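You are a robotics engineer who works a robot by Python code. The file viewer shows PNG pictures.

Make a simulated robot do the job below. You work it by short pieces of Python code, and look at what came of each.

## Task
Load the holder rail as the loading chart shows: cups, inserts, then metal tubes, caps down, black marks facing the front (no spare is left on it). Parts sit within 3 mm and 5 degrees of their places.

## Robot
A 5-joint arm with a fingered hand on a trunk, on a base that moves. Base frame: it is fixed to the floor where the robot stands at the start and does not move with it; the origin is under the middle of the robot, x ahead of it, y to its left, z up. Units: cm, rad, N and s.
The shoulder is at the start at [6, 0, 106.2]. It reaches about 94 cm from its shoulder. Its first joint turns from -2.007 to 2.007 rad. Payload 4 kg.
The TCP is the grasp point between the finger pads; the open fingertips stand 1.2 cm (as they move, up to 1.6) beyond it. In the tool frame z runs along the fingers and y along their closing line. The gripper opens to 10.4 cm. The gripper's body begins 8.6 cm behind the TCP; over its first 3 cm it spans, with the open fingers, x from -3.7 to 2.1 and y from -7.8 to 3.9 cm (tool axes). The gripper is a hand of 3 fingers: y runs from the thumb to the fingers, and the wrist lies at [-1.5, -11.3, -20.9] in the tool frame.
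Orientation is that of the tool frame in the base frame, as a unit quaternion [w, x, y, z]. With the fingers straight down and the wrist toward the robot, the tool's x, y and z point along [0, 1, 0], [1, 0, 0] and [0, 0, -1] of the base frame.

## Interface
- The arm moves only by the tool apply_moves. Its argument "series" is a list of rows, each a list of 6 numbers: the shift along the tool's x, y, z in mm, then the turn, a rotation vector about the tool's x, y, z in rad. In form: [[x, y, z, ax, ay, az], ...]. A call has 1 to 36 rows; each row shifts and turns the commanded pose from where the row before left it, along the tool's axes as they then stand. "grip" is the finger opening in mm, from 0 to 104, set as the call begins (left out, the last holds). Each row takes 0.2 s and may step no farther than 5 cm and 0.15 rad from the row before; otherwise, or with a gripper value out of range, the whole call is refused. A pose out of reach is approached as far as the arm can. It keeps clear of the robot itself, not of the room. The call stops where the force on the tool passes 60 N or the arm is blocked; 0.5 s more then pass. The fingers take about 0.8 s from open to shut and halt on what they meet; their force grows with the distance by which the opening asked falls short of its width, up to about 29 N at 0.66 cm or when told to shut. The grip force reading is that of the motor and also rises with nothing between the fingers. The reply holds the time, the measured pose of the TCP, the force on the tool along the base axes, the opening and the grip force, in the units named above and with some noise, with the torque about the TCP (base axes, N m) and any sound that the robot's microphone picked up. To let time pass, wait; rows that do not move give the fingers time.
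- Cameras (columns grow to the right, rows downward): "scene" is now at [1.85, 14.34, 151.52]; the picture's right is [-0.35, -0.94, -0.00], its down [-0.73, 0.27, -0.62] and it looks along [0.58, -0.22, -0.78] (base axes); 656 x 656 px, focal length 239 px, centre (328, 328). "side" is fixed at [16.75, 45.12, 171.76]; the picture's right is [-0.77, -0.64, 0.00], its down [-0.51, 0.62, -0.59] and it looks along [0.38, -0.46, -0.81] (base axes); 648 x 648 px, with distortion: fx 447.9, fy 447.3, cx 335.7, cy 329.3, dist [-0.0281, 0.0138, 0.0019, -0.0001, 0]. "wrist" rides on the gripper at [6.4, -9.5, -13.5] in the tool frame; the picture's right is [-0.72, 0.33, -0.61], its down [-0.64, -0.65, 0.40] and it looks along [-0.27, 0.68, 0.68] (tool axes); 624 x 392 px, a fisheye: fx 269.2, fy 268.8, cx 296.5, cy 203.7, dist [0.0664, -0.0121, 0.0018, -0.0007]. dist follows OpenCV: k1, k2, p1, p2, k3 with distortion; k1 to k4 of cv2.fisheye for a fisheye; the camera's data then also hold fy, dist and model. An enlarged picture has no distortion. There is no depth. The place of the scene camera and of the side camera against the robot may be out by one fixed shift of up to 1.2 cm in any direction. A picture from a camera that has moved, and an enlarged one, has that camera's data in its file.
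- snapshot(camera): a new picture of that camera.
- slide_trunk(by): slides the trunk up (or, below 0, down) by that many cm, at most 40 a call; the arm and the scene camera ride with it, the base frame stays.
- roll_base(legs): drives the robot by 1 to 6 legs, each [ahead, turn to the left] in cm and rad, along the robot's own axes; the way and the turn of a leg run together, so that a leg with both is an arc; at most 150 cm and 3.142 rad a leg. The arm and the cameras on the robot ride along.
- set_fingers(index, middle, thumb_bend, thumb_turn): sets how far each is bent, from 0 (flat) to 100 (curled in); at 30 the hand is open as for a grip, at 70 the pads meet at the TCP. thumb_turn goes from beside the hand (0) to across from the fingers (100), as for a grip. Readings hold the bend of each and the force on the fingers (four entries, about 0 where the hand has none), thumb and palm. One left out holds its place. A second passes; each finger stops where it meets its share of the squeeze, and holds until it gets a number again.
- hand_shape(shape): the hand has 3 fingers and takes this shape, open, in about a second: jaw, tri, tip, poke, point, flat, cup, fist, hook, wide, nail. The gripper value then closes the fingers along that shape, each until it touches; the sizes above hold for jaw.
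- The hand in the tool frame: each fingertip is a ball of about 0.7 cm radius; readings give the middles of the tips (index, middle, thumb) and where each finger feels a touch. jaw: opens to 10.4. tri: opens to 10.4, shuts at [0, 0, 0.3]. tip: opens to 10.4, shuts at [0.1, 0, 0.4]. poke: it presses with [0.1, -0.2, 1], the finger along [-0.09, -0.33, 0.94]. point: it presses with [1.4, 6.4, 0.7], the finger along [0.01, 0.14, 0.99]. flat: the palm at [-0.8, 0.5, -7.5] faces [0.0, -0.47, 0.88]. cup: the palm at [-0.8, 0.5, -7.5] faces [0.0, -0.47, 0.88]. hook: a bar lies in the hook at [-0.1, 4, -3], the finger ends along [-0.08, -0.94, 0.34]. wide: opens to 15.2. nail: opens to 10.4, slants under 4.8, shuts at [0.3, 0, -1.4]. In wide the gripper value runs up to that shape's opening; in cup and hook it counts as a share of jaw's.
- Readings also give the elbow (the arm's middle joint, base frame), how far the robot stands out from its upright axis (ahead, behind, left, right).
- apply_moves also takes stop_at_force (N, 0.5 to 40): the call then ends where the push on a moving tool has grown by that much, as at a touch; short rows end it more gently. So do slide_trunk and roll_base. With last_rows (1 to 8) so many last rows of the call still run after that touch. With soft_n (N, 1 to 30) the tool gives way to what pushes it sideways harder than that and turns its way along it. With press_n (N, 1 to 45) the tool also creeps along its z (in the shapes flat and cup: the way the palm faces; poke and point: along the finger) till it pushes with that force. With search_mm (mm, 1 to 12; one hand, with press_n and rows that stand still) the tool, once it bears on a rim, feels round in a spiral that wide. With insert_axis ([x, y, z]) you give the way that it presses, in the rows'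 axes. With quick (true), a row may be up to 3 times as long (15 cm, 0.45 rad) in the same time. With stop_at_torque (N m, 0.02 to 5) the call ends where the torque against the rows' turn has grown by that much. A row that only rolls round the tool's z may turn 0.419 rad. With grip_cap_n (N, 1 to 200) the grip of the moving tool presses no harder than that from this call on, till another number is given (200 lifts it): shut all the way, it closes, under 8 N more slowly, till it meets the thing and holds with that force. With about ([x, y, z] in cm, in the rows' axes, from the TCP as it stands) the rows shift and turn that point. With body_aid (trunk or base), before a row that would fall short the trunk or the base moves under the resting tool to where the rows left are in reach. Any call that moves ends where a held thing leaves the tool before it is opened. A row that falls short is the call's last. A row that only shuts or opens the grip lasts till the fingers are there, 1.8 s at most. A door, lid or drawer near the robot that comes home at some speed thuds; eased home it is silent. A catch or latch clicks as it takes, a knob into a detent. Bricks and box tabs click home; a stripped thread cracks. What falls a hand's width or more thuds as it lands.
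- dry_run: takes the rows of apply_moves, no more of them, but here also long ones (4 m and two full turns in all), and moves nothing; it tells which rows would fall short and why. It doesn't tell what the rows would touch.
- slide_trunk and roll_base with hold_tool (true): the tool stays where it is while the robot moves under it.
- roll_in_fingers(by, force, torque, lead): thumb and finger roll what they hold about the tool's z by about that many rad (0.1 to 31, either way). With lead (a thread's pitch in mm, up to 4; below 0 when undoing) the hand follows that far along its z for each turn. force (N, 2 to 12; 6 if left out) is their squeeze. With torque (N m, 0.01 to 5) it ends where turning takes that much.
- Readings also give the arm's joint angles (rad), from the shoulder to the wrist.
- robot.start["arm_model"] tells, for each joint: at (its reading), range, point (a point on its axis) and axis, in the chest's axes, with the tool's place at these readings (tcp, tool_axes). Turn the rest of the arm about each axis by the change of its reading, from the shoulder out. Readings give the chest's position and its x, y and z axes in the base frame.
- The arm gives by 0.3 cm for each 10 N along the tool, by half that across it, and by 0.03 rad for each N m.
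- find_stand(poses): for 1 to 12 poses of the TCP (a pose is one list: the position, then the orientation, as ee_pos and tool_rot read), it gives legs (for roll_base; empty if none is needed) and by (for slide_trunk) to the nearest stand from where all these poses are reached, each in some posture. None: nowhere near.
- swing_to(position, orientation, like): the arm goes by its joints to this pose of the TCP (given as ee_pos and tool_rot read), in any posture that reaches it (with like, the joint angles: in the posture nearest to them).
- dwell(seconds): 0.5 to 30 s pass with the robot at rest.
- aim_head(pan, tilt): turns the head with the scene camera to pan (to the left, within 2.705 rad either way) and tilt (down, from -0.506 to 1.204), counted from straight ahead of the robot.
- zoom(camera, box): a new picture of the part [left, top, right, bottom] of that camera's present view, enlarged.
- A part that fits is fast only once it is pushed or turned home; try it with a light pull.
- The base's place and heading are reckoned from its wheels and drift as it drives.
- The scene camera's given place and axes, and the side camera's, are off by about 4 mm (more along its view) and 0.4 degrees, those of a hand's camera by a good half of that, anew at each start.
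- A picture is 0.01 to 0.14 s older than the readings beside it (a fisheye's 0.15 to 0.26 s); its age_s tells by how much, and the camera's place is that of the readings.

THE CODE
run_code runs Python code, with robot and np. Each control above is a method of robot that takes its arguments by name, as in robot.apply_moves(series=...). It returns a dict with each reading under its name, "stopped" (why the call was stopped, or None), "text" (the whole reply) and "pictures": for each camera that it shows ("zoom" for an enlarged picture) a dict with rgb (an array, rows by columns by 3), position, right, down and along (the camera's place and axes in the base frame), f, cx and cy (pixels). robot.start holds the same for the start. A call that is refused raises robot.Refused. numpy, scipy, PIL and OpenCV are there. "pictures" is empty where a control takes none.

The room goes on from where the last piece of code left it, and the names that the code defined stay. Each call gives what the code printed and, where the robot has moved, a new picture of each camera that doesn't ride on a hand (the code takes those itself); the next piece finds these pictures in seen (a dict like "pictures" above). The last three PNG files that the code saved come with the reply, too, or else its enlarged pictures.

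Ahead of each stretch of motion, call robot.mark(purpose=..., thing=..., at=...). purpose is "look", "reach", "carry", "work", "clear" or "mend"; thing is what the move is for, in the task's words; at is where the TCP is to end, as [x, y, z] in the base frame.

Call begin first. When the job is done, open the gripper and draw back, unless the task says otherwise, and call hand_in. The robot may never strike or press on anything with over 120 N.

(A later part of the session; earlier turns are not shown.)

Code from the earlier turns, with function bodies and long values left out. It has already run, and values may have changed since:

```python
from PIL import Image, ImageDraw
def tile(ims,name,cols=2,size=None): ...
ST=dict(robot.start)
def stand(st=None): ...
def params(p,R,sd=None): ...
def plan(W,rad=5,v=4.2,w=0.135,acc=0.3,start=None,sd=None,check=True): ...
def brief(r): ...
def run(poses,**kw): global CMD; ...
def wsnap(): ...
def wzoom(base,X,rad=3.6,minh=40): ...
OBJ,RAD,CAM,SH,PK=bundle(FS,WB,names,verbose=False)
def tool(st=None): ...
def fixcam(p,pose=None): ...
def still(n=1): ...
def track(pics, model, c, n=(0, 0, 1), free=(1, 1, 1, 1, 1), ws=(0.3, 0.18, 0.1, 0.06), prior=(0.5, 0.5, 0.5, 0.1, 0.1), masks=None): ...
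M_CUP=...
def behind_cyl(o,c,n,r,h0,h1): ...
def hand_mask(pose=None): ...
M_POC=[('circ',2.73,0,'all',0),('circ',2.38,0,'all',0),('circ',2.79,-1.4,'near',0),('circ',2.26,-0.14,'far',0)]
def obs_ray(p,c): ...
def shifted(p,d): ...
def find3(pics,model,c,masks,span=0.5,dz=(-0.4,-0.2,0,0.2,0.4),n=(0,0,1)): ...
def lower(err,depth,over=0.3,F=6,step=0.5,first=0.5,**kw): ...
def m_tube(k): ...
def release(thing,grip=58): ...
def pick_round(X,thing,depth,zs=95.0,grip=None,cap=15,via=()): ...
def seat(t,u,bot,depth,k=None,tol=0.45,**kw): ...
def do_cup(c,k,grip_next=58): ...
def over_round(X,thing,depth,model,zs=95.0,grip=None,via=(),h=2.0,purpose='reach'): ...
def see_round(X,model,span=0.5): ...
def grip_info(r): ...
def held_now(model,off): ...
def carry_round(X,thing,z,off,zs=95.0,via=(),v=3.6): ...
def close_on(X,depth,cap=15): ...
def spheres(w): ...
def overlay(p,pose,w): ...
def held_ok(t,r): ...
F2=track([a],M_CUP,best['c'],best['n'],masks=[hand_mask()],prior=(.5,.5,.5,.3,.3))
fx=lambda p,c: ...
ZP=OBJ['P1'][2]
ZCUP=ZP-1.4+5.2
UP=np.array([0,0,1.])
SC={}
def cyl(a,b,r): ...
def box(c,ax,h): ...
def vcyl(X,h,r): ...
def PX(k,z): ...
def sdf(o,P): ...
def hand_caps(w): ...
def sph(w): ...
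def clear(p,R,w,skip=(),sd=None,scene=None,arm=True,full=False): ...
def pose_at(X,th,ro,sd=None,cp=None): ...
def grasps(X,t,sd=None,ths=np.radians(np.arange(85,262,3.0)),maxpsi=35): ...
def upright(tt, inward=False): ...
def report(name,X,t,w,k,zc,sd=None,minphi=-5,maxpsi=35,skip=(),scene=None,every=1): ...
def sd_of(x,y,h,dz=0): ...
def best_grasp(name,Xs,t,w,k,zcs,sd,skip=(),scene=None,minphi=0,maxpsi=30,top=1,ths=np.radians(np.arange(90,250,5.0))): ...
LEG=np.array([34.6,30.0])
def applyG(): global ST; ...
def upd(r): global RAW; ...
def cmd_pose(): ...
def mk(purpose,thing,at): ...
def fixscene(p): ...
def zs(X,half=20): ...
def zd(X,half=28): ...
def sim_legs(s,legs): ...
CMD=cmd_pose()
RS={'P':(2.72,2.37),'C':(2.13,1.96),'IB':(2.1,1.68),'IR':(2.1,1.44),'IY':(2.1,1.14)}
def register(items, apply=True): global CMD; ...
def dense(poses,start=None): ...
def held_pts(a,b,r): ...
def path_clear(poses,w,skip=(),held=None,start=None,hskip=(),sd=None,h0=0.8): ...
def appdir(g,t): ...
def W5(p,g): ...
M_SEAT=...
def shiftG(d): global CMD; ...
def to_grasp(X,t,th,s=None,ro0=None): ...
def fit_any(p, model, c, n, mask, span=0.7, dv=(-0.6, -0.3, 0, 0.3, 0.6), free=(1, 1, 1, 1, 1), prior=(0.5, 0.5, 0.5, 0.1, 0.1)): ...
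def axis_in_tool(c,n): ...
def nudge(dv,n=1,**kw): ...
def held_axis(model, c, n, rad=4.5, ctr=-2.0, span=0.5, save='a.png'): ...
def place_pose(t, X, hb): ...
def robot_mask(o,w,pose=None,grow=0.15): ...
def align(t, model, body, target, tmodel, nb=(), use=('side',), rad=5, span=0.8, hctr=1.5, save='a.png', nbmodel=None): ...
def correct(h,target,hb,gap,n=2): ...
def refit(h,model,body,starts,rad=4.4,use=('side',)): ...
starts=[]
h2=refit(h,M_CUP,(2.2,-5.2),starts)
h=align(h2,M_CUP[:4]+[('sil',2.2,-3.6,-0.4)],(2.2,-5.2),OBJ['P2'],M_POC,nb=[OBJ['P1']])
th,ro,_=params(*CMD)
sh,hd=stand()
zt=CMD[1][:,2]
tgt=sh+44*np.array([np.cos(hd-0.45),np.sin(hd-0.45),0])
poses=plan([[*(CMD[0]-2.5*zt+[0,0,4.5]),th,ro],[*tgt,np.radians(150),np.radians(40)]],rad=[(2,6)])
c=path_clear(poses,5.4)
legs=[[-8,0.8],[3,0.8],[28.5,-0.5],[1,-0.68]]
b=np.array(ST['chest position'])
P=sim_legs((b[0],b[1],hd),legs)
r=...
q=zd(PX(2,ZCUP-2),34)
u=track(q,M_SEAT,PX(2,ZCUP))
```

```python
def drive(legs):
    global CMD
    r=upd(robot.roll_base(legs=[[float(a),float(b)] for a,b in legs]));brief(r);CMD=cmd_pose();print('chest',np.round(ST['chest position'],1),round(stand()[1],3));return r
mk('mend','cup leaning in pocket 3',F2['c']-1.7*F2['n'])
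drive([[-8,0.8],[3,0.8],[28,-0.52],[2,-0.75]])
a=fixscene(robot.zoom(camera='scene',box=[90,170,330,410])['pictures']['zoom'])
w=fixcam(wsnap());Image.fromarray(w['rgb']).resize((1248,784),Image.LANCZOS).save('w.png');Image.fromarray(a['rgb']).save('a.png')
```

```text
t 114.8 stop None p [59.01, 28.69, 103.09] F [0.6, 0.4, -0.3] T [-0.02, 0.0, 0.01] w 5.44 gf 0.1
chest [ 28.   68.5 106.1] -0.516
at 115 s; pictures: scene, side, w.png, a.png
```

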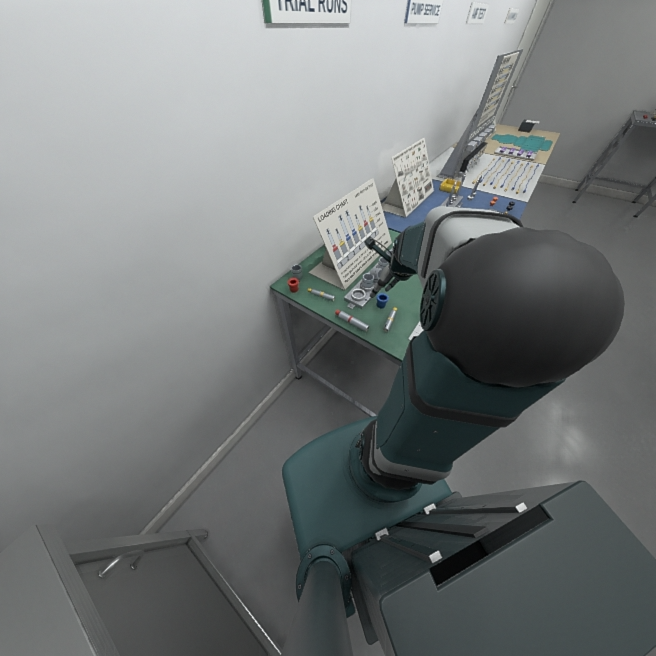

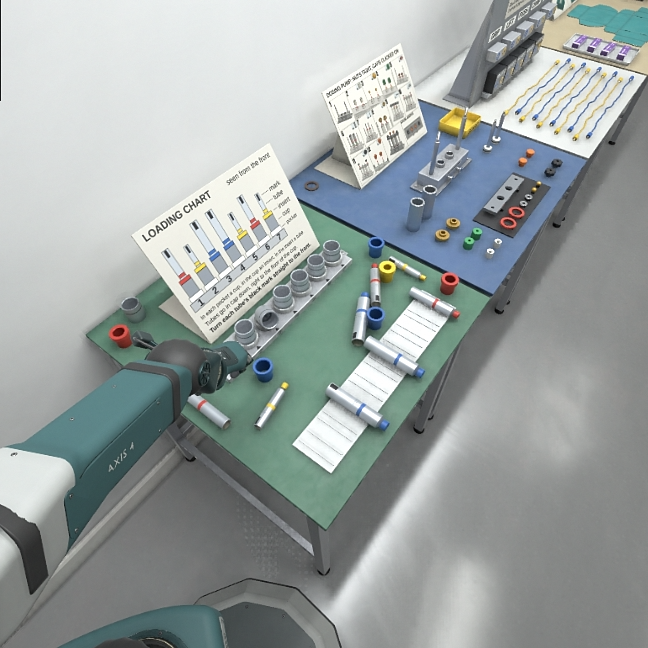

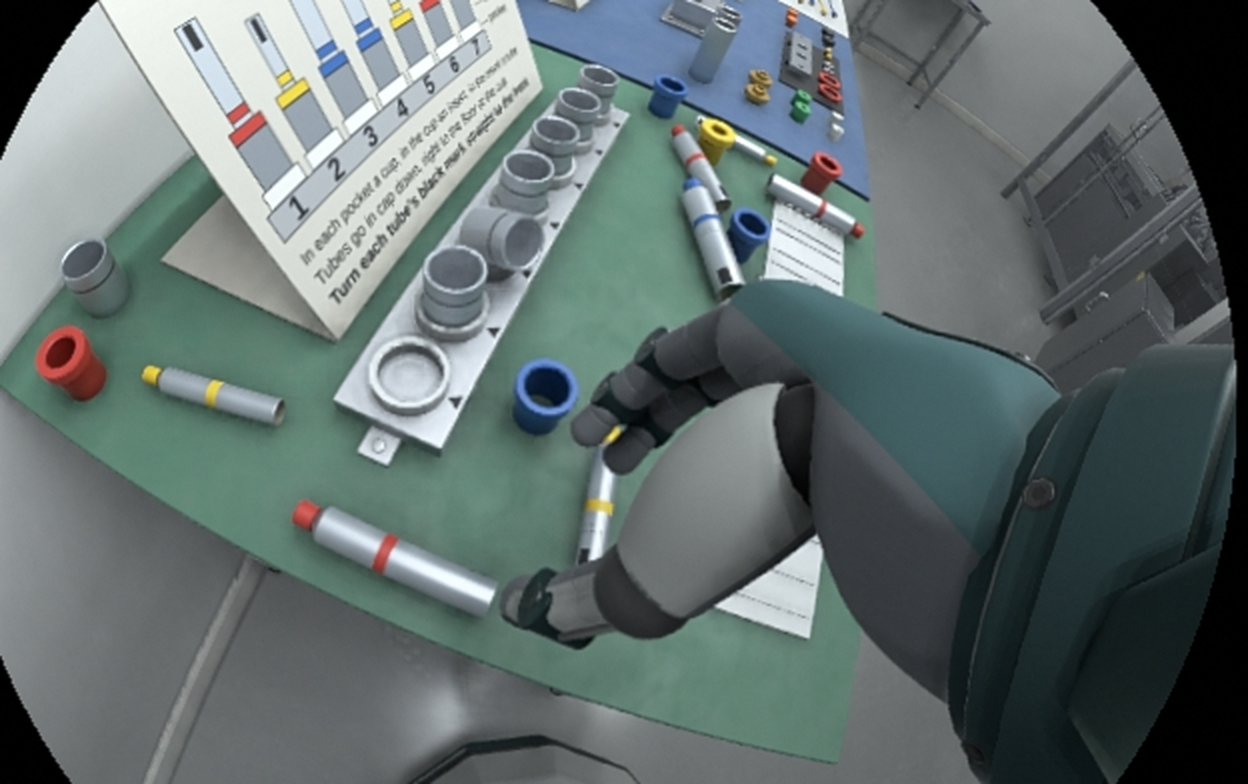

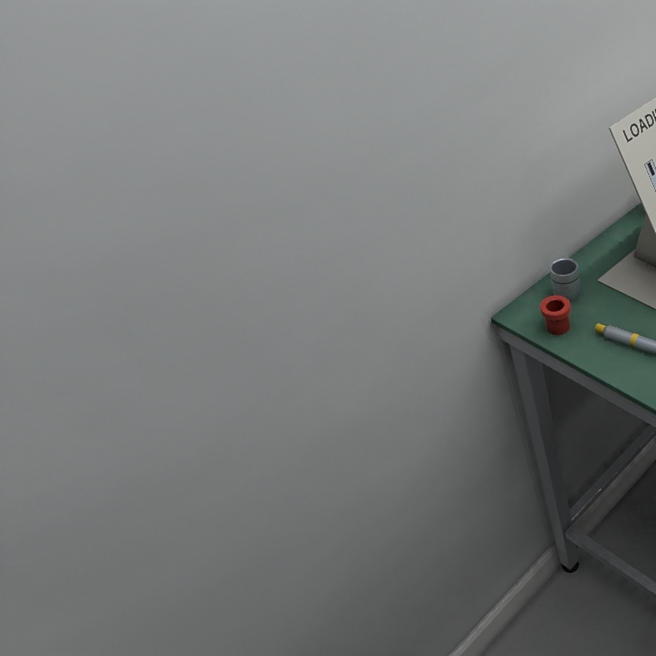

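```python
def fix_place(w,items,span=1.2,apply=True):
    it=[];ims=[];dz=[]
    for n,X,model in items:
        q=fixcam(wzoom(w,np.array(X)-[0,0,1.2],4.2));u=find3([q],model,X,[hand_mask()],span=span,dz=(-0.3,0,0.3))
        print(n,u['c']-X,u['good'],u['tot']);ims+=u['ims']
        if u['good']>0.55*u['tot']: it.append((u['c'],np.array(X),1));dz.append(u['c'][2]-X[2])
    tile(ims,'a.png',3,420)
    if it: register(it,apply);print('dz',np.mean(dz))
    return np.mean(dz)
def m_ins(k): return [('circ',2.1,0,'all',0),('circ',RS['I'+k][1],0,'all',0),('circ',RS['I'+k][1]-0.14,-0.14,'far',0),('circ',2.2,-1.0,'near',0),('circ',1.8,-4.3,'near',0),('sil',1.8,-4.1,-2.0)]
dz=fix_place(w,[('P1',OBJ['P1'],M_POC),('cup2',PX(2,ZCUP),M_SEAT),('cup4',PX(4,ZCUP),M_SEAT),('cup5',PX(5,ZCUP),M_SEAT),('IB1',OBJ['IB1'],m_ins('B')),('C7',OBJ['C7'],M_CUP)])
print(stand())
q=zd(F2['c']-2*F2['n'],30);u=track(q,M_CUP,F2['c'],F2['n']);print(u['c'],u['n'],u['good'],F2['c'],F2['n'])
for dd in(1.5,2.1): report('F2',F2['c']-dd*F2['n'],-F2['n'],5.4,3,ZCUP-dd,maxpsi=40,minphi=35)
```

```text
P1 [ 0.41  1.04 -0.31] 94 170
cup2 [ 1.01  0.48 -0.52] 114 248
cup4 [ 0.93  1.32 -0.24] 129 248
cup5 [ 0.5  -1.45  0.13] 109 248
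IB1 [ 0.32  1.21 -0.28] 80 215
C7 [-1.26 -1.23 -0.27] 92 239
shift [-0.41 -1.04] turn 0.0 res [0. 0.]
dz -0.31111106936735666
(array([ 32.77,  64.47, 106.11]), -0.5156360076066598)
[69.32  4.79 87.57] [-0.83  0.3   0.47] 176 [67.76  6.08 90.17] [-0.82  0.31  0.49]
th 91 ro 96 phi 58 psi -6 s -1 (-3.14, 'IB1', (-1.5, -4.5, -12.0)) | place th 132 ro 46 (-0.87, 'cup2', (0.0, -4.0, -1.4))
th 94 ro 95 phi 61 psi -6 s -1 (-2.52, 'IB1', (-1.5, -3.2, -11.0)) | place th 134 ro 42 (-0.82, 'cup2', (0.0, -4.0, -1.4))
th 97 ro 93 phi 64 psi -7 s -1 (-1.81, 'IB1', (-1.5, -3.2, -11.0)) | place th 136 ro 38 (-0.76, 'cup2', (0.0, -4.0, -1.4))
th 100 ro 25 phi 69 psi 38 s 1 (-0.23, 'cup2', (0.0, -4.0, -1.4)) | place th 138 ro -32 (1.33, 'cup2', (0.0, -4.0, -1.4))
th 100 ro 91 phi 68 psi -7 s -1 (-1.26, 'cup2', (0.0, -4.0, -1.4)) | place th 138 ro 34 (-0.7, 'cup2', (0.0, -4.0, -1.4))
th 103 ro 32 phi 72 psi 31 s 1 (-0.49, 'cup2', (0.0, -4.0, -1.4)) | place th 140 ro -28 (1.16, 'cup2', (0.0, -4.0, -1.4))
th 103 ro 89 phi 72 psi -7 s -1 (-1.26, 'cup2', (0.0, -4.0, -1.4)) | place th 139 ro 29 (-0.62, 'cup2', (0.0, -4.0, -1.4))
th 106 ro 41 phi 76 psi 25 s 1 (-0.75, 'cup2', (0.0, -4.0, -1.4)) | place th 141 ro -23 (0.96, 'cup2', (0.0, -4.0, -1.4))
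th 106 ro 87 phi 76 psi -7 s -1 (-1.25, 'cup2', (0.0, -4.0, -1.4)) | place th 141 ro 23 (-0.73, 'cup4', (-1.3, 4.3, -1.2))
th 109 ro 51 phi 80 psi 16 s 1 (-0.99, 'cup2', (0.0, -4.0, -1.4)) | place th 142 ro -16 (0.69, 'cup4', (-1.3, 4.3, -1.2))
th 109 ro 83 phi 80 psi -6 s -1 (-1.25, 'cup2', (0.0, -4.0, -1.4)) | place th 142 ro 16 (-0.86, 'cup4', (-1.3, 4.3, -1.2))
th 112 ro 64 phi 86 psi 5 s 1 (-1.19, 'cup2', (0.0, -4.0, -1.4)) | place th 143 ro -6 (-0.05, 'cup4', (-1.3, 4.3, -1.2))
th 112 ro 76 phi 87 psi -3 s -1 (-1.24, 'cup2', (0.0, -4.0, -1.4)) | place th 143 ro 6 (-0.69, 'cup4', (-1.3, 4.3, -1.2))
th 142 ro 103 phi 84 psi -36 s 1 (0.36, 'P3', (-1.1, 3.4, 0.4)) | place th 143 ro -9 (0.17, 'cup4', (-1.3, 4.3, -1.2))
th 145 ro 95 phi 78 psi -32 s 1 (0.48, 'P3', (-1.1, 3.4, 0.4)) | place th 141 ro -20 (0.84, 'cup2', (0.0, -4.0, -1.4))
th 148 ro 92 phi 73 psi -32 s 1 (0.54, 'P3', (-1.1, 3.4, 0.4)) | place th 140 ro -26 (1.1, 'cup2', (0.0, -4.0, -1.4))
th 151 ro 89 phi 69 psi -32 s 1 (0.59, 'P3', (-1.1, 3.4, 0.4)) | place th 138 ro -32 (1.31, 'cup2', (0.0, -4.0, -1.4))
th 154 ro 87 phi 66 psi -32 s 1 (0.63, 'P3', (-1.1, 3.4, 0.4)) | place th 137 ro -37 (1.4, 'cup2', (0.0, -4.0, -2.5))
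th 157 ro 85 phi 62 psi -32 s 1 (0.64, 'P3', (0.6, 3.4, 0.4)) | place th 135 ro -41 (1.45, 'cup2', (0.0, -4.0, -2.5))
th 160 ro 84 phi 59 psi -32 s 1 (0.58, 'P3', (0.6, 3.4, 0.4)) | place th 133 ro -45 (1.45, 'cup2', (0.0, -4.0, -3.1))
th 163 ro 82 phi 56 psi -33 s 1 (0.51, 'P3', (0.6, 3.4, 0.4)) | place th 131 ro -49 (1.43, 'cup2', (0.0, -4.0, -3.1))
th 166 ro 81 phi 52 psi -34 s 1 (0.45, 'P3', (0.6, 3.4, 0.4)) | place th 129 ro -52 (1.39, 'cup2', (0.1, -4.0, -3.7))
th 169 ro 79 phi 49 psi -34 s 1 (0.38, 'P3', (0.6, 3.4, 0.4)) | place th 127 ro -55 (1.3, 'cup2', (0.1, -3.9, -4.8))
th 172 ro 78 phi 46 psi -35 s 1 (0.31, 'P3', (0.6, 3.4, 0.4)) | place th 125 ro -58 (1.13, 'cup2', (0.1, -3.9, -4.8))
th 175 ro 76 phi 43 psi -36 s 1 (0.24, 'P3', (0.6, 3.4, 0.4)) | place th 123 ro -61 (0.93, 'cup2', (0.1, -3.4, -6.1))
th 178 ro -152 phi 40 psi -39 s -1 (-2.16, 'cup2', (-1.5, 4.7, -3.3)) | place th 121 ro 64 (-1.0, 'cup2', (0.0, -4.0, -1.4))
th 178 ro 75 phi 40 psi -36 s 1 (0.17, 'P3', (0.6, 3.4, 0.4)) | place th 121 ro -64 (0.66, 'cup2', (0.1, -3.4, -6.1))
th 181 ro -148 phi 36 psi -36 s -1 (-2.33, 'cup2', (-1.4, 4.6, -2.9)) | place th 118 ro 66 (-1.02, 'cup2', (0.0, -4.0, -1.4))
th 181 ro 74 phi 36 psi -37 s 1 (0.11, 'P3', (0.6, 3.4, 0.4)) | place th 118 ro -66 (0.37, 'cup2', (0.1, -3.4, -6.1))
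th 91 ro 96 phi 58 psi -5 s -1 (-3.39, 'IB1', (-1.5, -4.5, -12.0)) | place th 133 ro 46 (-0.89, 'cup2', (0.0, -4.0, -1.4))
th 94 ro 94 phi 61 psi -6 s -1 (-2.77, 'IB1', (-1.5, -3.2, -11.0)) | place th 134 ro 42 (-0.86, 'cup2', (0.0, -4.0, -1.4))
th 97 ro 92 phi 65 psi -6 s -1 (-2.06, 'IB1', (-1.5, -3.2, -11.0)) | place th 136 ro 38 (-0.81, 'cup2', (0.0, -4.0, -1.4))
th 100 ro 25 phi 70 psi 37 s 1 (-0.49, 'cup2', (0.0, -4.0, -1.4)) | place th 138 ro -32 (1.1, 'cup2', (0.0, -4.0, -2.5))
th 100 ro 91 phi 68 psi -6 s -1 (-1.37, 'cup2', (0.0, -4.0, -1.4)) | place th 138 ro 33 (-0.76, 'cup2', (0.0, -4.0, -1.4))
th 103 ro 33 phi 73 psi 31 s 1 (-0.76, 'cup2', (0.0, -4.0, -1.4)) | place th 140 ro -27 (1.01, 'cup2', (0.0, -4.0, -2.5))
th 103 ro 88 phi 72 psi -6 s -1 (-1.36, 'cup2', (0.0, -4.0, -1.4)) | place th 139 ro 28 (-0.67, 'cup2', (0.0, -4.0, -1.4))
th 106 ro 42 phi 77 psi 24 s 1 (-1.0, 'cup2', (0.0, -4.0, -1.4)) | place th 141 ro -22 (0.9, 'cup2', (0.0, -4.0, -2.5))
th 106 ro 86 phi 76 psi -6 s -1 (-1.35, 'cup2', (0.0, -4.0, -1.4)) | place th 141 ro 22 (-0.81, 'cup4', (-1.3, 4.5, -2.0))
th 109 ro 52 phi 81 psi 15 s 1 (-1.21, 'cup2', (0.0, -4.0, -1.4)) | place th 142 ro -15 (0.54, 'cup4', (-1.3, 4.3, -1.2))
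th 109 ro 82 phi 81 psi -5 s -1 (-1.34, 'cup2', (0.0, -4.0, -1.4)) | place th 142 ro 15 (-0.91, 'cup4', (-1.3, 4.4, -1.6))
th 142 ro 107 phi 87 psi -38 s 1 (-0.16, 'P3', (-1.1, 3.4, 0.4)) | place th 143 ro -6 (-0.09, 'cup4', (-1.3, 4.3, -1.2))
th 145 ro 97 phi 78 psi -33 s 1 (0.02, 'P3', (-1.1, 3.4, 0.4)) | place th 141 ro -19 (0.8, 'cup2', (0.0, -4.0, -1.4))
th 148 ro 93 phi 74 psi -32 s 1 (0.09, 'P3', (-1.1, 3.4, 0.4)) | place th 140 ro -26 (0.98, 'cup2', (0.0, -4.0, -2.5))
th 151 ro 90 phi 70 psi -32 s 1 (0.14, 'P3', (-1.1, 3.4, 0.4)) | place th 138 ro -32 (1.09, 'cup2', (0.0, -4.0, -2.5))
th 154 ro 88 phi 66 psi -32 s 1 (0.18, 'P3', (-1.1, 3.4, 0.4)) | place th 137 ro -36 (1.13, 'cup2', (0.0, -4.0, -3.1))
th 157 ro 86 phi 62 psi -32 s 1 (0.21, 'P3', (-1.1, 3.4, 0.4)) | place th 135 ro -41 (1.15, 'cup2', (0.0, -4.0, -3.1))
th 160 ro 84 phi 59 psi -33 s 1 (0.17, 'P3', (0.6, 3.4, 0.4)) | place th 133 ro -45 (1.14, 'cup2', (0.1, -4.0, -3.7))
th 163 ro 83 phi 56 psi -33 s 1 (0.11, 'P3', (0.6, 3.4, 0.4)) | place th 131 ro -49 (1.1, 'cup2', (0.1, -4.0, -3.7))
th 166 ro 81 phi 52 psi -34 s 1 (0.04, 'P3', (0.6, 3.4, 0.4)) | place th 129 ro -52 (0.95, 'cup2', (0.1, -3.9, -4.8))
th 169 ro 80 phi 49 psi -34 s 1 (-0.02, 'P3', (0.6, 3.4, 0.4)) | place th 127 ro -55 (0.79, 'cup2', (0.1, -3.9, -4.8))
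th 172 ro 78 phi 46 psi -35 s 1 (-0.09, 'P3', (0.6, 3.4, 0.4)) | place th 125 ro -58 (0.6, 'cup2', (0.1, -3.4, -6.1))
th 175 ro 77 phi 43 psi -36 s 1 (-0.15, 'P3', (0.6, 3.4, 0.4)) | place th 123 ro -61 (0.34, 'cup2', (0.1, -3.4, -6.1))
th 178 ro -152 phi 40 psi -39 s -1 (-2.56, 'cup2', (-1.5, 4.7, -3.3)) | place th 121 ro 64 (-1.0, 'cup2', (0.0, -4.0, -2.5))
th 178 ro 75 phi 40 psi -36 s 1 (-0.2, 'P3', (0.6, 3.4, 0.4)) | place th 121 ro -64 (0.06, 'cup2', (0.1, -3.4, -6.1))
th 181 ro -148 phi 36 psi -36 s -1 (-2.49, 'cup2', (-1.4, 4.6, -2.9)) | place th 118 ro 66 (-1.07, 'cup2', (0.0, -4.0, -2.5))
at 115 s; pictures: a.png
```

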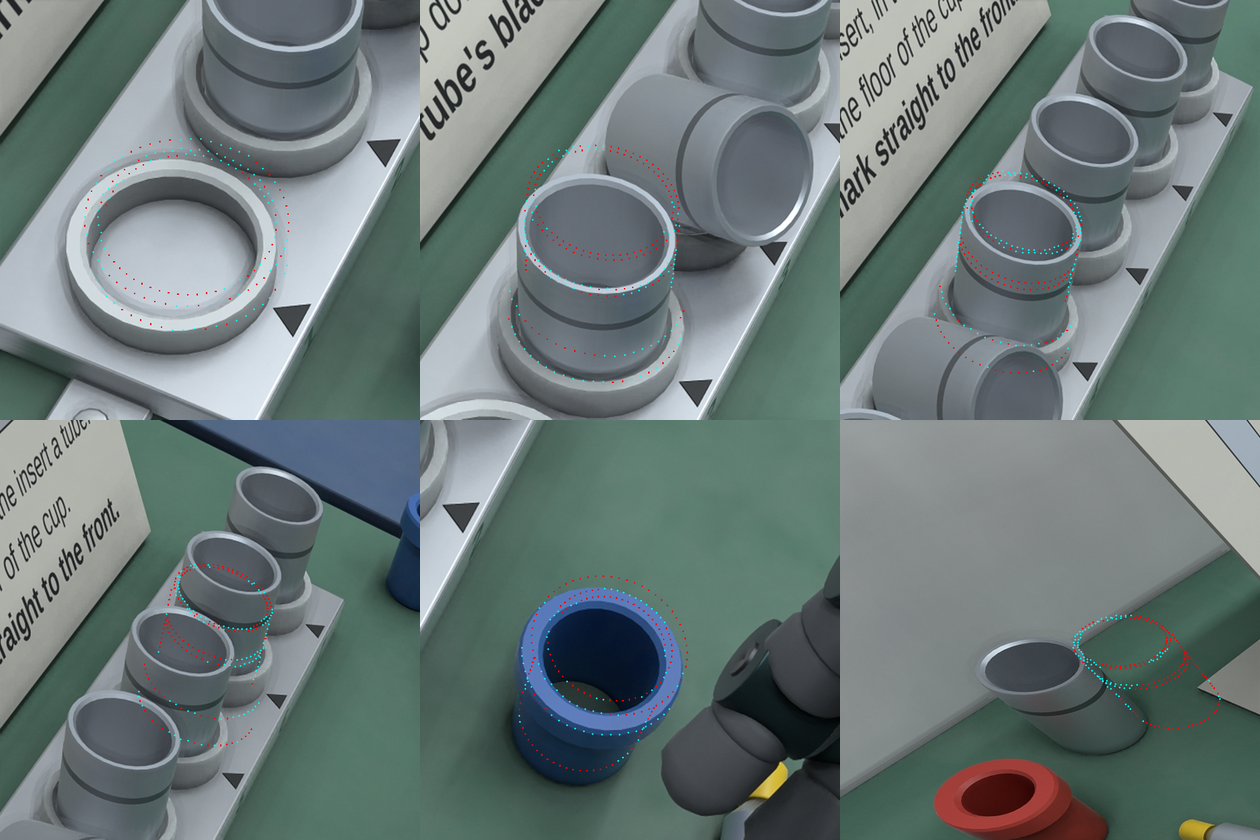

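```python
w=fixcam(w)
dz=fix_place(w,[('P1',OBJ['P1'],M_POC),('cup2',PX(2,ZCUP),M_SEAT),('cup4',PX(4,ZCUP),M_SEAT),('cup5',PX(5,ZCUP),M_SEAT),('IB1',OBJ['IB1'],m_ins('B')),('C7',OBJ['C7'],M_CUP)],span=1.6)
print(stand())
```

```text
P1 [-0.12  0.99  0.  ] 169 170
cup2 [-0.04  1.03  0.12] 246 248
cup4 [0.21 1.09 0.03] 221 248
cup5 [ 0.31  1.17 -0.01] 216 248
IB1 [-0.09  0.9   0.18] 208 215
C7 [-0.28  1.5  -0.06] 225 239
shift [ 0.   -1.11] turn -0.0165 res [ 0.02 -0.06 -0.01 -0.03  0.02  0.02  0.02  0.09  0.   -0.01 -0.05 -0.01]
dz 0.04534281266265339
(array([ 33.66,  64.03, 106.11]), -0.532140220542315)
at 115 s; pictures: a.png
```

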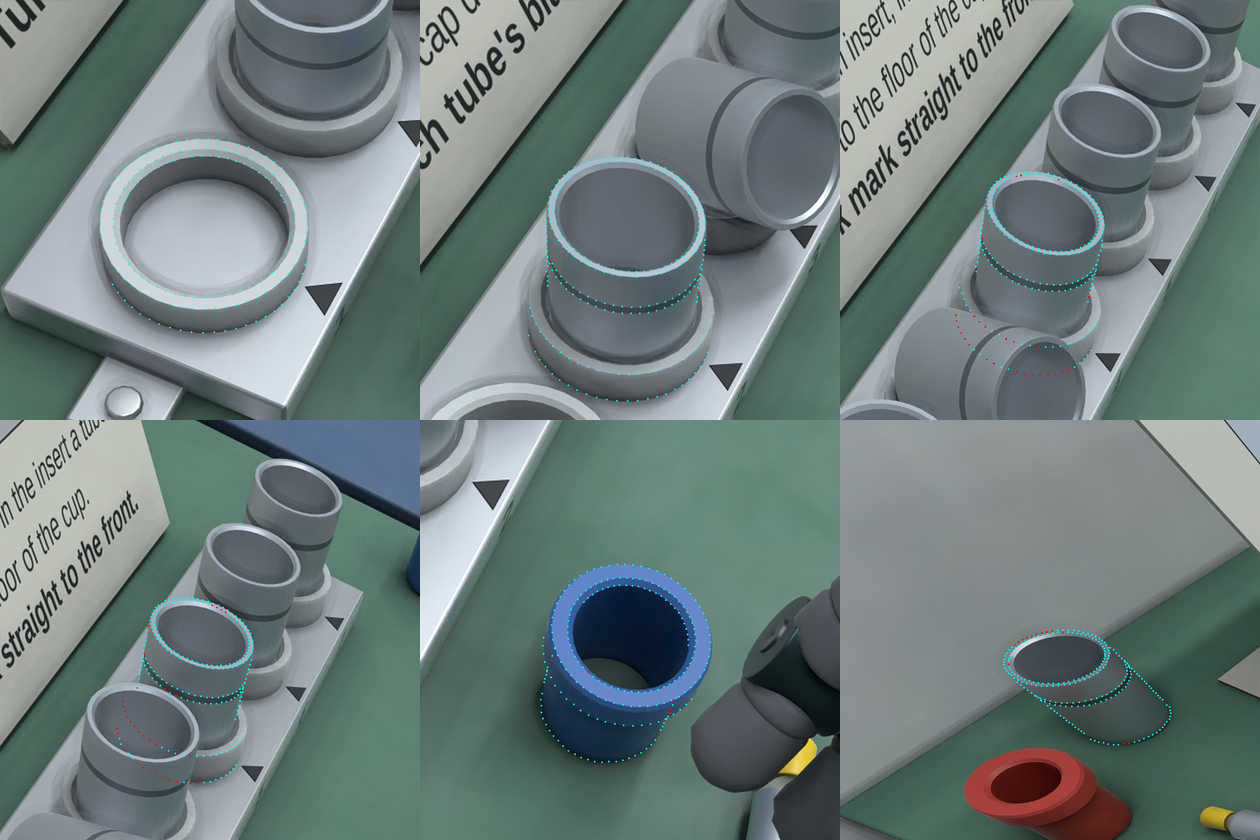

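```python
w=fixcam(w);q=fixcam(wzoom(w,F2['c']-2*F2['n'],4.5));q2=zd(F2['c']-2*F2['n'],30)
u=track([q,q2],M_CUP,F2['c'],F2['n'],masks=[behind_cyl(q['position'],PX(2,ZCUP),UP,2.2,-5.2,0),None]);print(u['c'],u['n'],u['good'],u['tot'],F2['c'],F2['n'])
F2.update(c=u['c'],n=u['n']);SC['F2']=cyl(F2['c'],F2['c']-5.2*F2['n'],2.2)
X=F2['c']-1.65*F2['n'];tF=-F2['n']
g=to_grasp(X,tF,np.radians(154),ro0=1.5);print(g['phi'],g['psi'],g['q'])
for name,d in(('z',-g['R'][:,2]),('up',appdir(g,tF)),('mix',None)):
    if d is None: d=appdir(g,tF)-2*g['R'][:,2];d/=np.linalg.norm(d)
    pre=g['p']+3.6*d;print(name,d)
    poses=plan([W5(pre+4*d+[0,1,1],g),W5(pre,g)],rad=[(6,3.5)]);path_clear(poses,5.4)
    path_clear(plan([W5(g['p'],g)],start=poses[-1],v=1),5.4,start=poses[-1])
```

```text
[67.67  5.97 90.08] [-0.82  0.31  0.49] 416 478 [67.76  6.08 90.17] [-0.82  0.31  0.49]
65.38703724787051 -30.95636766983892 [0.55 0.76 0.   1.44 0.   0.49 1.49]
z [-0.67 -0.01  0.74]
11 rows; clearance [('F2', (1.54, (0.0, -3.4, 0.3), '29/29')), ('cup2', (2.89, (0.0, -3.4, 0.3), '29/29')), ('P3', (3.91, (-1.1, 3.4, 0.4), '29/29')), ('rail', (3.98, (-1.1, 3.4, 0.4), '29/29')), ('cup4', (5.75, (0.6, 3.4, 0.4), '27/29')), ('IB1', (7.38, (-1.1, 3.4, 0.4), '18/29'))]
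7 rows; clearance [('F2', (0.4, (-1.1, 3.4, 0.4), '4/7')), ('P3', (0.62, (-1.1, 3.4, 0.4), '7/7')), ('rail', (0.71, (-1.1, 3.4, 0.4), '7/7')), ('cup2', (0.99, (0.0, -3.6, -0.1), '7/7'))]
up [ 0.16 -0.69  0.7 ]
11 rows; clearance [('cup4', (0.3, (0.6, 3.4, 0.4), '32/33')), ('F2', (1.4, (-1.1, 3.4, 0.4), '33/33')), ('P3', (2.59, (-1.1, 3.4, 0.4), '33/33')), ('P4', (2.6, (-1.1, 3.4, 0.4), '33/33')), ('cup2', (6.53, (-1.1, 3.4, 0.4), '22/33')), ('IB1', (8.46, (-1.1, 3.4, 0.4), '17/33'))]
7 rows; clearance [('F2', (0.4, (-1.1, 3.4, 0.4), '5/7')), ('P3', (0.62, (-1.1, 3.4, 0.4), '7/7')), ('cup4', (0.65, (0.6, 3.4, 0.4), '1/7')), ('rail', (0.71, (-1.1, 3.4, 0.4), '7/7')), ('cup2', (0.99, (0.0, -3.6, -0.1), '7/7')), ('P4', (2.02, (0.6, 3.4, 0.4), '3/7'))]
mix [-0.46 -0.27  0.84]
11 rows; clearance [('F2', (1.29, (-1.1, 3.4, 0.4), '32/32')), ('cup4', (3.3, (0.6, 3.4, 0.4), '32/32')), ('cup2', (3.61, (0.0, -3.4, 0.3), '32/32')), ('P3', (3.74, (-1.1, 3.4, 0.4), '32/32')), ('IB1', (8.36, (-1.1, 3.4, 0.4), '19/32'))]
7 rows; clearance [('F2', (0.39, (-1.1, 3.4, 0.4), '4/7')), ('P3', (0.62, (-1.1, 3.4, 0.4), '7/7')), ('rail', (0.71, (-1.1, 3.4, 0.4), '7/7')), ('cup2', (0.99, (0.0, -3.6, -0.1), '7/7')), ('cup4', (3.13, (0.6, 3.4, 0.4), '2/7'))]
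at 115 s; pictures: 394_zoom.png, 395_zoom.png
```

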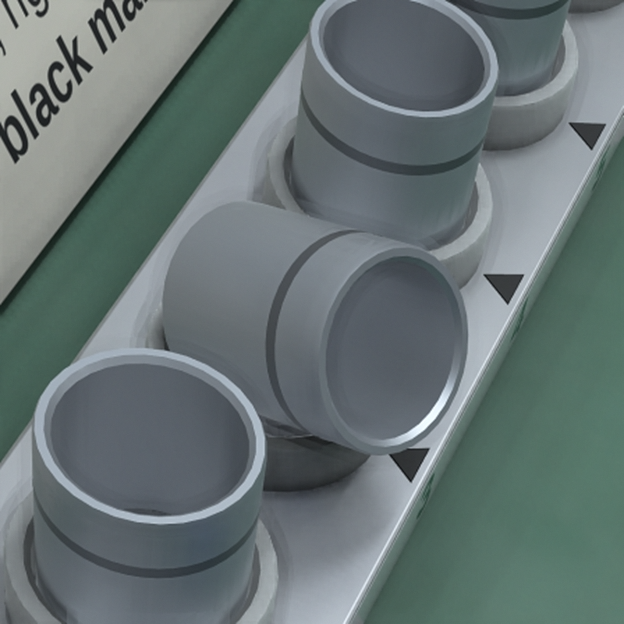

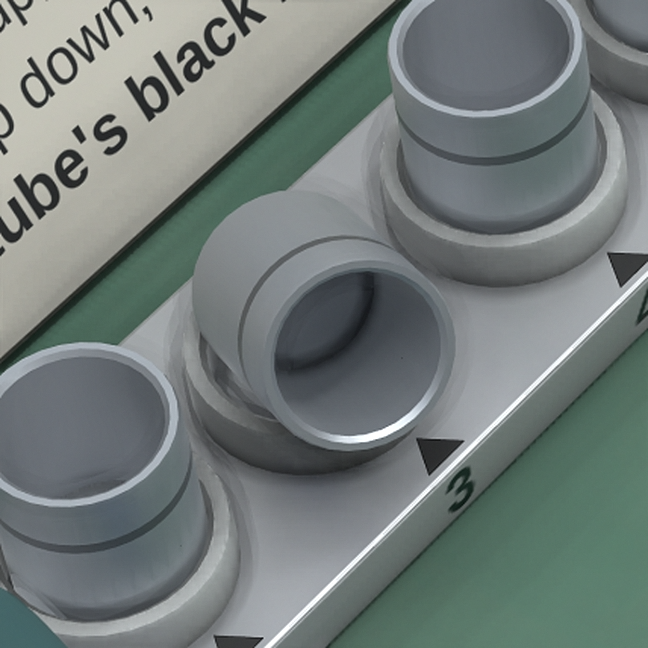

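```python
d=-g['R'][:,2];pre=g['p']+3.0*d
poses=plan([W5(pre+4.5*d+[0,1,1],g),W5(pre,g)],rad=[(6,3.5)]);path_clear(poses,5.4)
r=run(poses)
def see_axis(model,c,n,ctr,rad=4.5,span=0.7):
    w=fixcam(wsnap());p=fixcam(wzoom(w,np.array(c)+ctr*np.array(n),rad));u=fit_any(p,model,c,n,hand_mask(),span=span,dv=(-0.4,0,0.4),prior=(0.5,0.5,0.5,0.03,0.03))
    print('seen',u['c'],u['n'].round(3),u['good'],u['tot'],'off map',u['c']-c);Image.fromarray(u['ims'][0]).save('a.png');u['w']=w;return u
u=see_axis(M_CUP,F2['c'],F2['n'],-2)
q=fixcam(wzoom(u['w'],PX(2,ZCUP-2),4));v=find3([q],M_SEAT,PX(2,ZCUP),[hand_mask()],span=0.6);print(v['c']-PX(2,ZCUP),v['good'])
```

```text
11 rows; clearance [('F2', (1.13, (0.0, -3.4, 0.3), '30/30')), ('cup2', (2.44, (0.0, -3.4, 0.3), '30/30')), ('P3', (3.32, (-1.1, 3.4, 0.4), '30/30')), ('rail', (3.39, (-1.1, 3.4, 0.4), '30/30')), ('cup4', (6.1, (0.6, 3.4, 0.4), '27/30')), ('IB1', (7.32, (-1.1, 3.4, 0.4), '19/30'))]
t 117.5 stop None p [68.23, 7.08, 91.96] F [-0.5, 0.6, -1.2] T [-0.02, 0.01, -0.01] w 5.44 gf 0.0
seen [67.76  5.77 90.02] [-0.82  0.3   0.49] 179 239 off map [ 0.09 -0.2  -0.06]
[ 0.09 -0.3   0.  ] 136
at 117 s; pictures: scene, side, a.png
```

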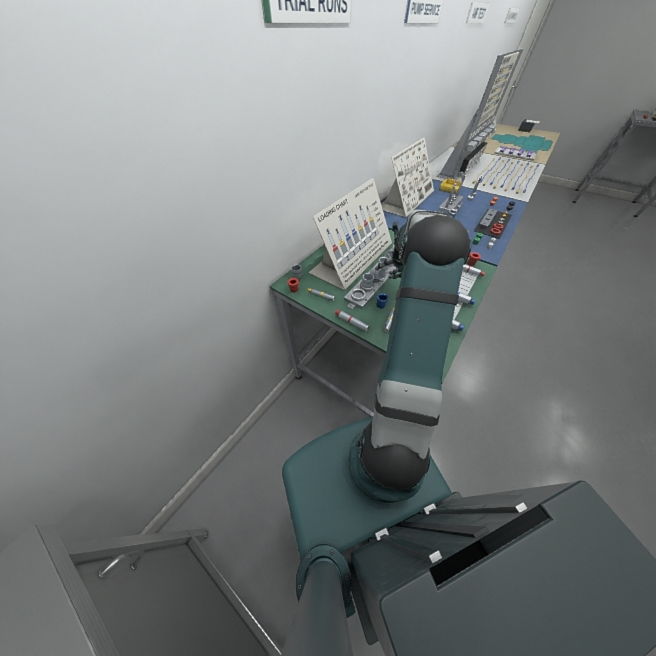

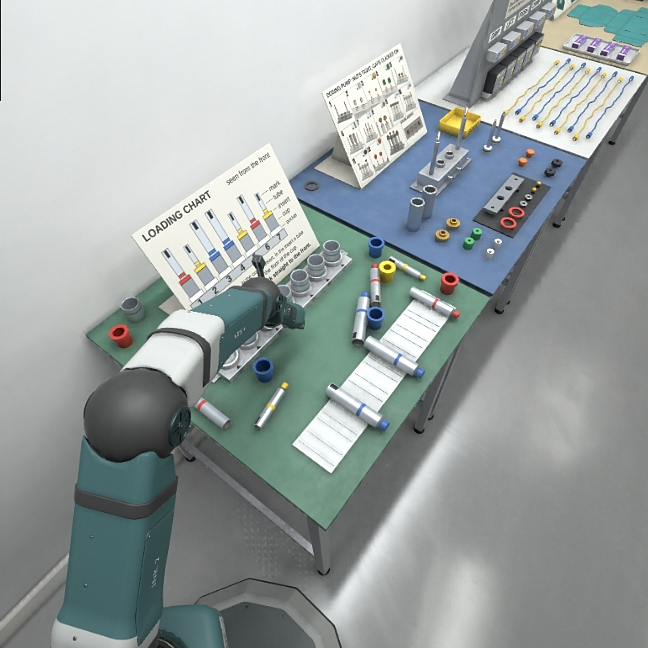

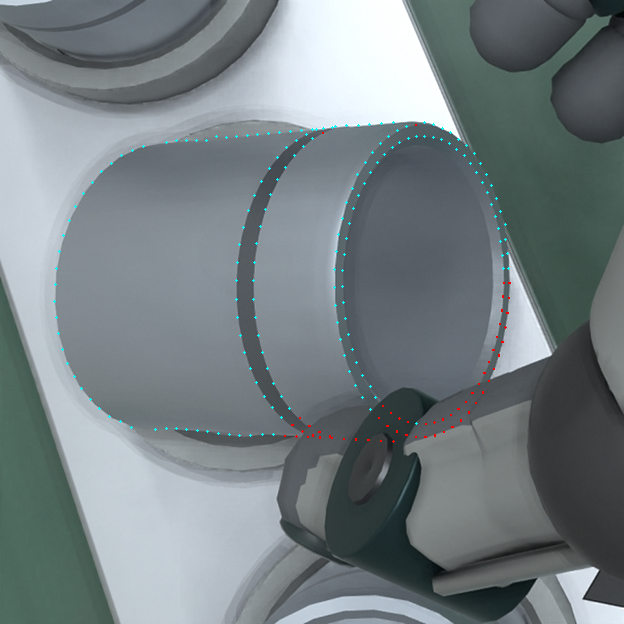

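```python
shiftG(F2['c']-u['c'])
def move_in(g,d,w,h=2.0,F=4):
    bias=CMD[0]-tool()[0]
    poses=plan([W5(g['p']+bias+h*d,g),W5(g['p']+bias,g)],rad=0.8,v=1.3,acc=0.5)
    c=path_clear([(p-bias,R) for p,R in poses],w,start=tool())
    r=run(poses,**({} if F is None else dict(stop_at_force=F)))
    if r['stopped']: raise Exception('touched')
    return r
def squeeze(cap=7):
    r=run(still(1),grip=0,grip_cap_n=cap);f=r['finger forces']
    if f[4]<0.75*cap or f[1]<0.22*f[4]: grip_info(r);r=upd(robot.dwell(seconds=0.7));brief(r)
    grip_info(r);return r
g=to_grasp(X,tF,np.radians(154));move_in(g,-g['R'][:,2],5.4)
r=squeeze(7);P,R=tool()
t=held_axis(M_CUP,R.T@(F2['c']-P),R.T@F2['n'])
```

```text
4 rows; clearance [('F2', (0.4, (-1.1, 3.4, 0.4), '2/4')), ('P3', (0.63, (-1.1, 3.4, 0.4), '4/4')), ('rail', (0.72, (-1.1, 3.4, 0.4), '4/4')), ('cup2', (1.0, (0.0, -3.6, -0.1), '4/4'))]
t 119.2 stop None p [70.39, 6.45, 89.71] F [0.1, -0.7, 0.4] T [0.02, 0.05, -0.01] w 5.44 gf 0.0
t 120.5 stop None p [70.4, 6.44, 89.72] F [0.5, 0.2, -0.7] T [0.01, 0.02, -0.01] w 3.74 gf 6.8
[[0.62, 2.5, 0.36], [-1.07, 2.5, 0.42], [-0.01, -2.71, 0.33]] [4.4, 2.3, 0.0, 0.1, 6.4, 0.0] [[0.53, 2.12, 0.39], [-0.89, 2.05, 0.23], [0.07, -2.15, 0.28]]
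axis through [-0.2   0.12  0.38] dir [-0.4   0.   -0.92] h -1.73 world [-0.81  0.3   0.5 ] 131 239
at 121 s; pictures: scene, side, a.png
```

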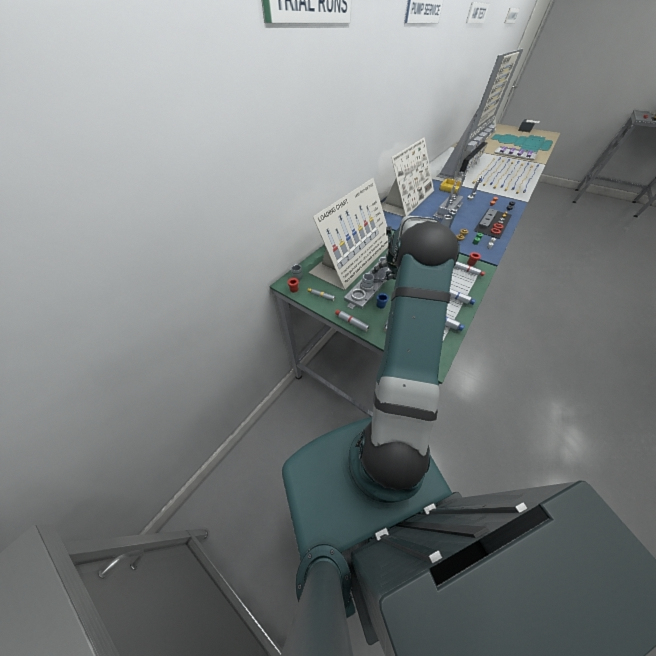

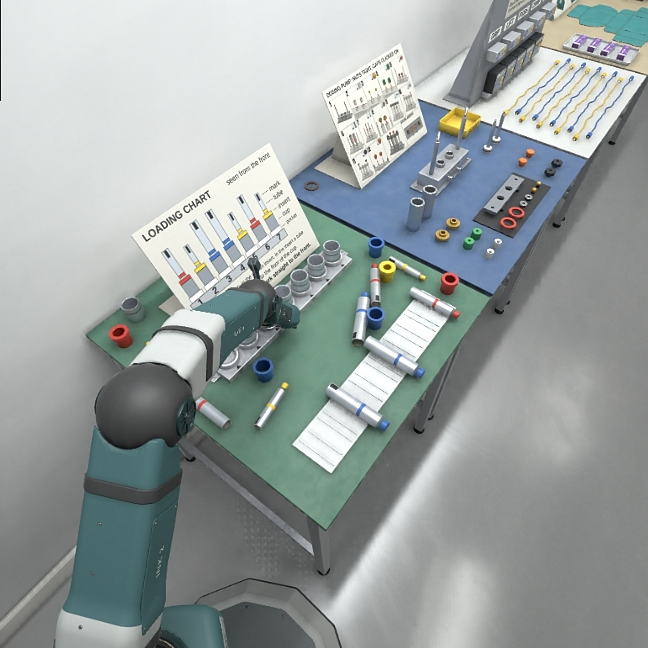

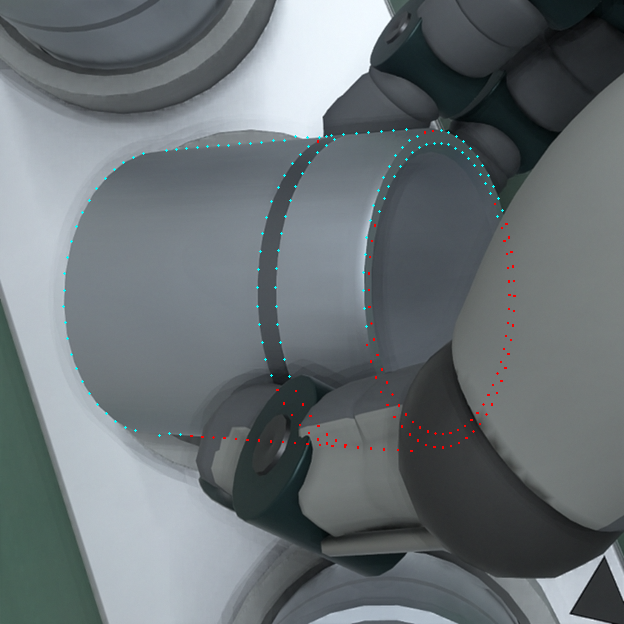

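```python
SC.pop('F2',None)
gp=place_pose(t,PX(3,ZP+0.8),-5.2);print(gp['p'],np.degrees([gp['th'],gp['ro']]))
H=held_pts(t['ct'],t['ct']-5.2*t['nt'],2.2);th,ro,_=params(*CMD)
poses=plan([[*(CMD[0]+[0,0,3.0]),th,ro],[*(gp['p']+[-0.6,0,1.8]),(th+gp['th'])/2,(ro+gp['ro'])/2],W5(gp['p']+[0,0,0.7],gp),W5(gp['p'],gp)],rad=[(1.5,5),8,(3,0.5)],v=2.2,w=0.12,acc=0.25)
c=path_clear(poses,3.8,held=H,h0=1.8)
if c>0.25:
    mk('mend','cup into pocket 3',gp['p']-[0,0,2.2]);r=run(poses);grip_info(r)
    if not r['stopped']: h=align(t,M_CUP,(2.2,-5.2),OBJ['P3'],M_POC,use=())
```

```text
[70.81  5.32 91.69] [137.08 -35.83]
23 rows; clearance [('P3', (0.45, (-1.1, 2.6, 0.4), '1/40')), ('held-P3', (0.8, '40/40')), ('held-cup2', (1.49, '24/40')), ('rail', (1.5, (-1.1, 2.6, 0.4), '1/40')), ('cup2', (1.62, (0.0, -3.4, -1.3), '1/40')), ('held-cup4', (1.68, '3/40'))]
t 125.4 stop None p [72.23, 6.77, 91.86] F [-0.5, -0.5, -1.2] T [0.0, -0.01, 0.01] w 3.74 gf 7.9
[[0.69, 2.51, 0.39], [-1.07, 2.5, 0.42], [-0.01, -2.8, 0.31]] [4.5, 2.3, 0.0, 0.0, 6.7, 0.1] [[0.55, 1.94, 0.42], [-1.0, 2.0, 0.29], [0.1, -2.23, 0.3]]
map offset [ 0.08 -0.23 -0.09] 39 170 | held axis [0.02 0.01 1.  ] 131 239 err [ 0.2  -0.33 -0.93]
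at 125 s; pictures: scene, side, a.png
```

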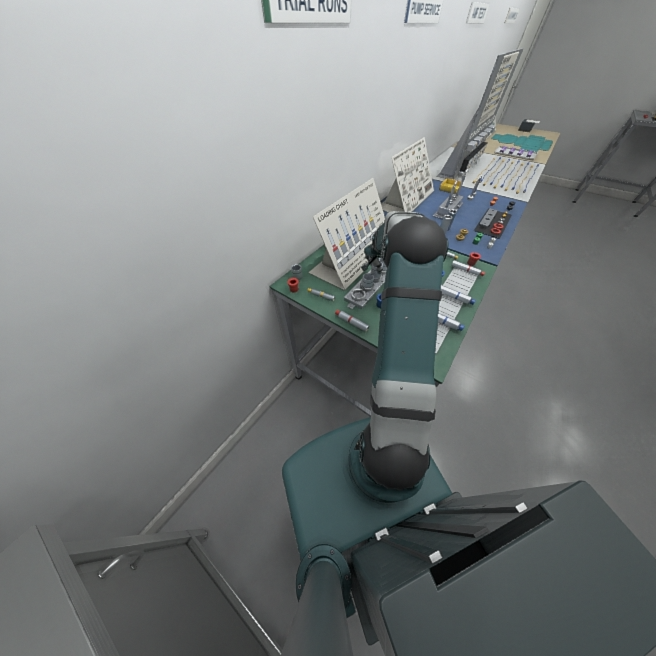

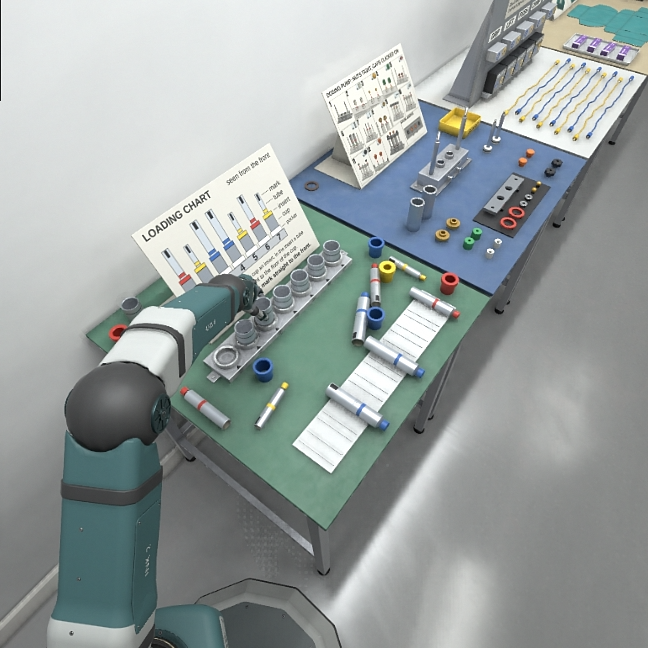

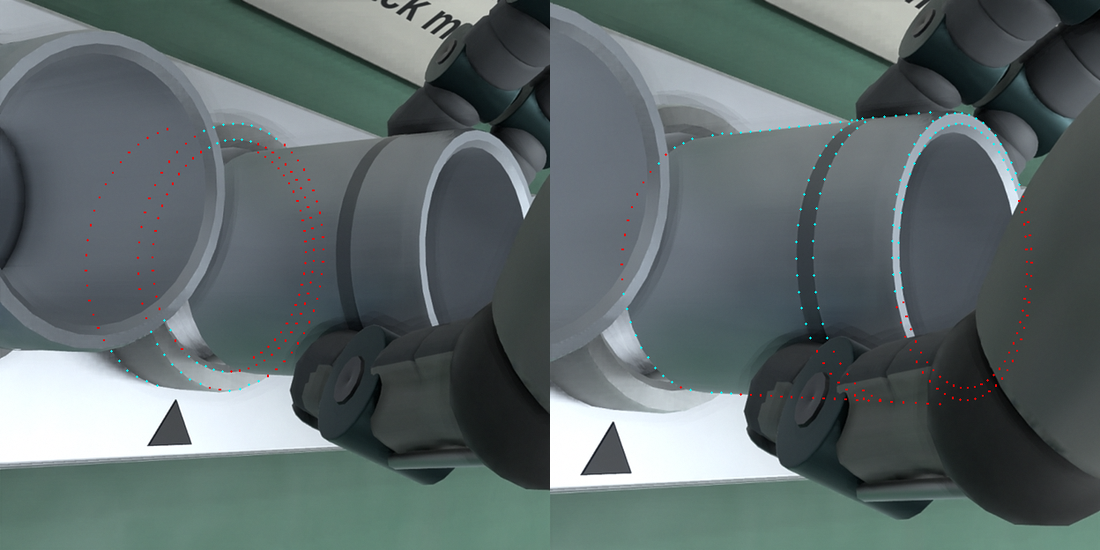

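```python
def map_offset(w,refs,t=None,body=None,span=0.6,d0=np.zeros(3)):
    hm=hand_mask();P,R=tool();ds=[];ws=[];ims=[]
    for X,model,occ in refs:
        X=np.array(X,float);q=fixcam(wzoom(w,X+d0-[0,0,1.2],4.0));ms=[hm]
        if t is not None: ms.append(behind_cyl(q['position'],P+R@t['ct'],R@t['nt'],body[0]+0.1,body[1]-0.1,0.1))
        for Y in occ: ms.append(behind_cyl(q['position'],np.array(Y)+d0,UP,2.25,-6.2,0.05))
        u=find3([q],model,X+d0,[lambda Q:np.any([m(Q) for m in ms],0)],span,dz=(-0.3,0,0.3));print('  ref',X,u['c']-X,u['good'],u['tot'])
        ds.append(u['c']-X);ws.append(u['good']);ims+=u['ims']
    ds=np.array(ds);ws=np.array(ws,float);m=ds[ws.argmax()];ws[np.linalg.norm(ds-m,axis=1)>0.3]=0
    return (ds*ws[:,None]).sum(0)/ws.sum(),ims
def align2(t,model,body,target,refs,use=('side',),span=0.6,d0=np.zeros(3),hspan=0.0):
    w=fixcam(wsnap());P,R=tool();hm=hand_mask();d,ims=map_offset(w,refs,t,body,span,d0)
    cc=P+R@t['ct'];nn=R@t['nt'];ph=fixcam(wzoom(w,cc+nn*body[1]*0.5,max(4.2,abs(body[1])*0.6)))
    if hspan:
        u=fit_any(ph,model,cc,nn,hm,span=hspan,dv=(-0.3,0,0.3));cc,nn=u['c'],u['n']
    pics=[shifted(ph,d)];masks=[lambda X:hm(X+d)]
    for cam in use:
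        q=(zd if cam=='side' else zs)(cc-d+nn*body[1]*0.4,{'side':5.5,'scene':4}[cam]*max(5.5,abs(body[1])*0.75))
        pics.append(q);masks.append(robot_mask(q['position'],ST['grip_width'],(P-d,R)))
    h=track(pics,model,cc-d,nn,masks=masks,ws=(0.25,0.15,0.08,0.05))
    bot=h['c']+h['n']*body[1];err=np.array(target)-bot
    h.update(ct=R.T@(h['c']+d-P),nt=R.T@h['n'],d=d,err=err,w=w)
    print('map offset',d,'| in hand',h['ct'],'axis',h['n'].round(3),h['good'],h['tot'],'err',err)
    tile(h['ims']+ims,'a.png',2 if len(h['ims']+ims)<=4 else 3,500);return h
refs=[(PX(2,ZCUP),M_SEAT,[]),(OBJ['P1'],M_POC,[]),(OBJ['P3'],M_POC,[PX(2,ZCUP)])]
h=align2(t,M_CUP,(2.2,-5.2),OBJ['P3'],refs)
```

```text
ref [70.43 11.54 90.94] [ 0.1  -0.25 -0.11] 239 248
  ref [70.09 18.1  87.14] [ 0.08 -0.25 -0.19] 169 170
  ref [70.76  4.97 87.14] [ 0.08 -0.24 -0.11] 34 170
map offset [ 0.09 -0.25 -0.14] | in hand [-0.9   0.31 -0.9 ] axis [ 0.03 -0.05  1.  ] 214 478 err [ 0.21 -0.35 -0.71]
at 125 s; pictures: a.png
```

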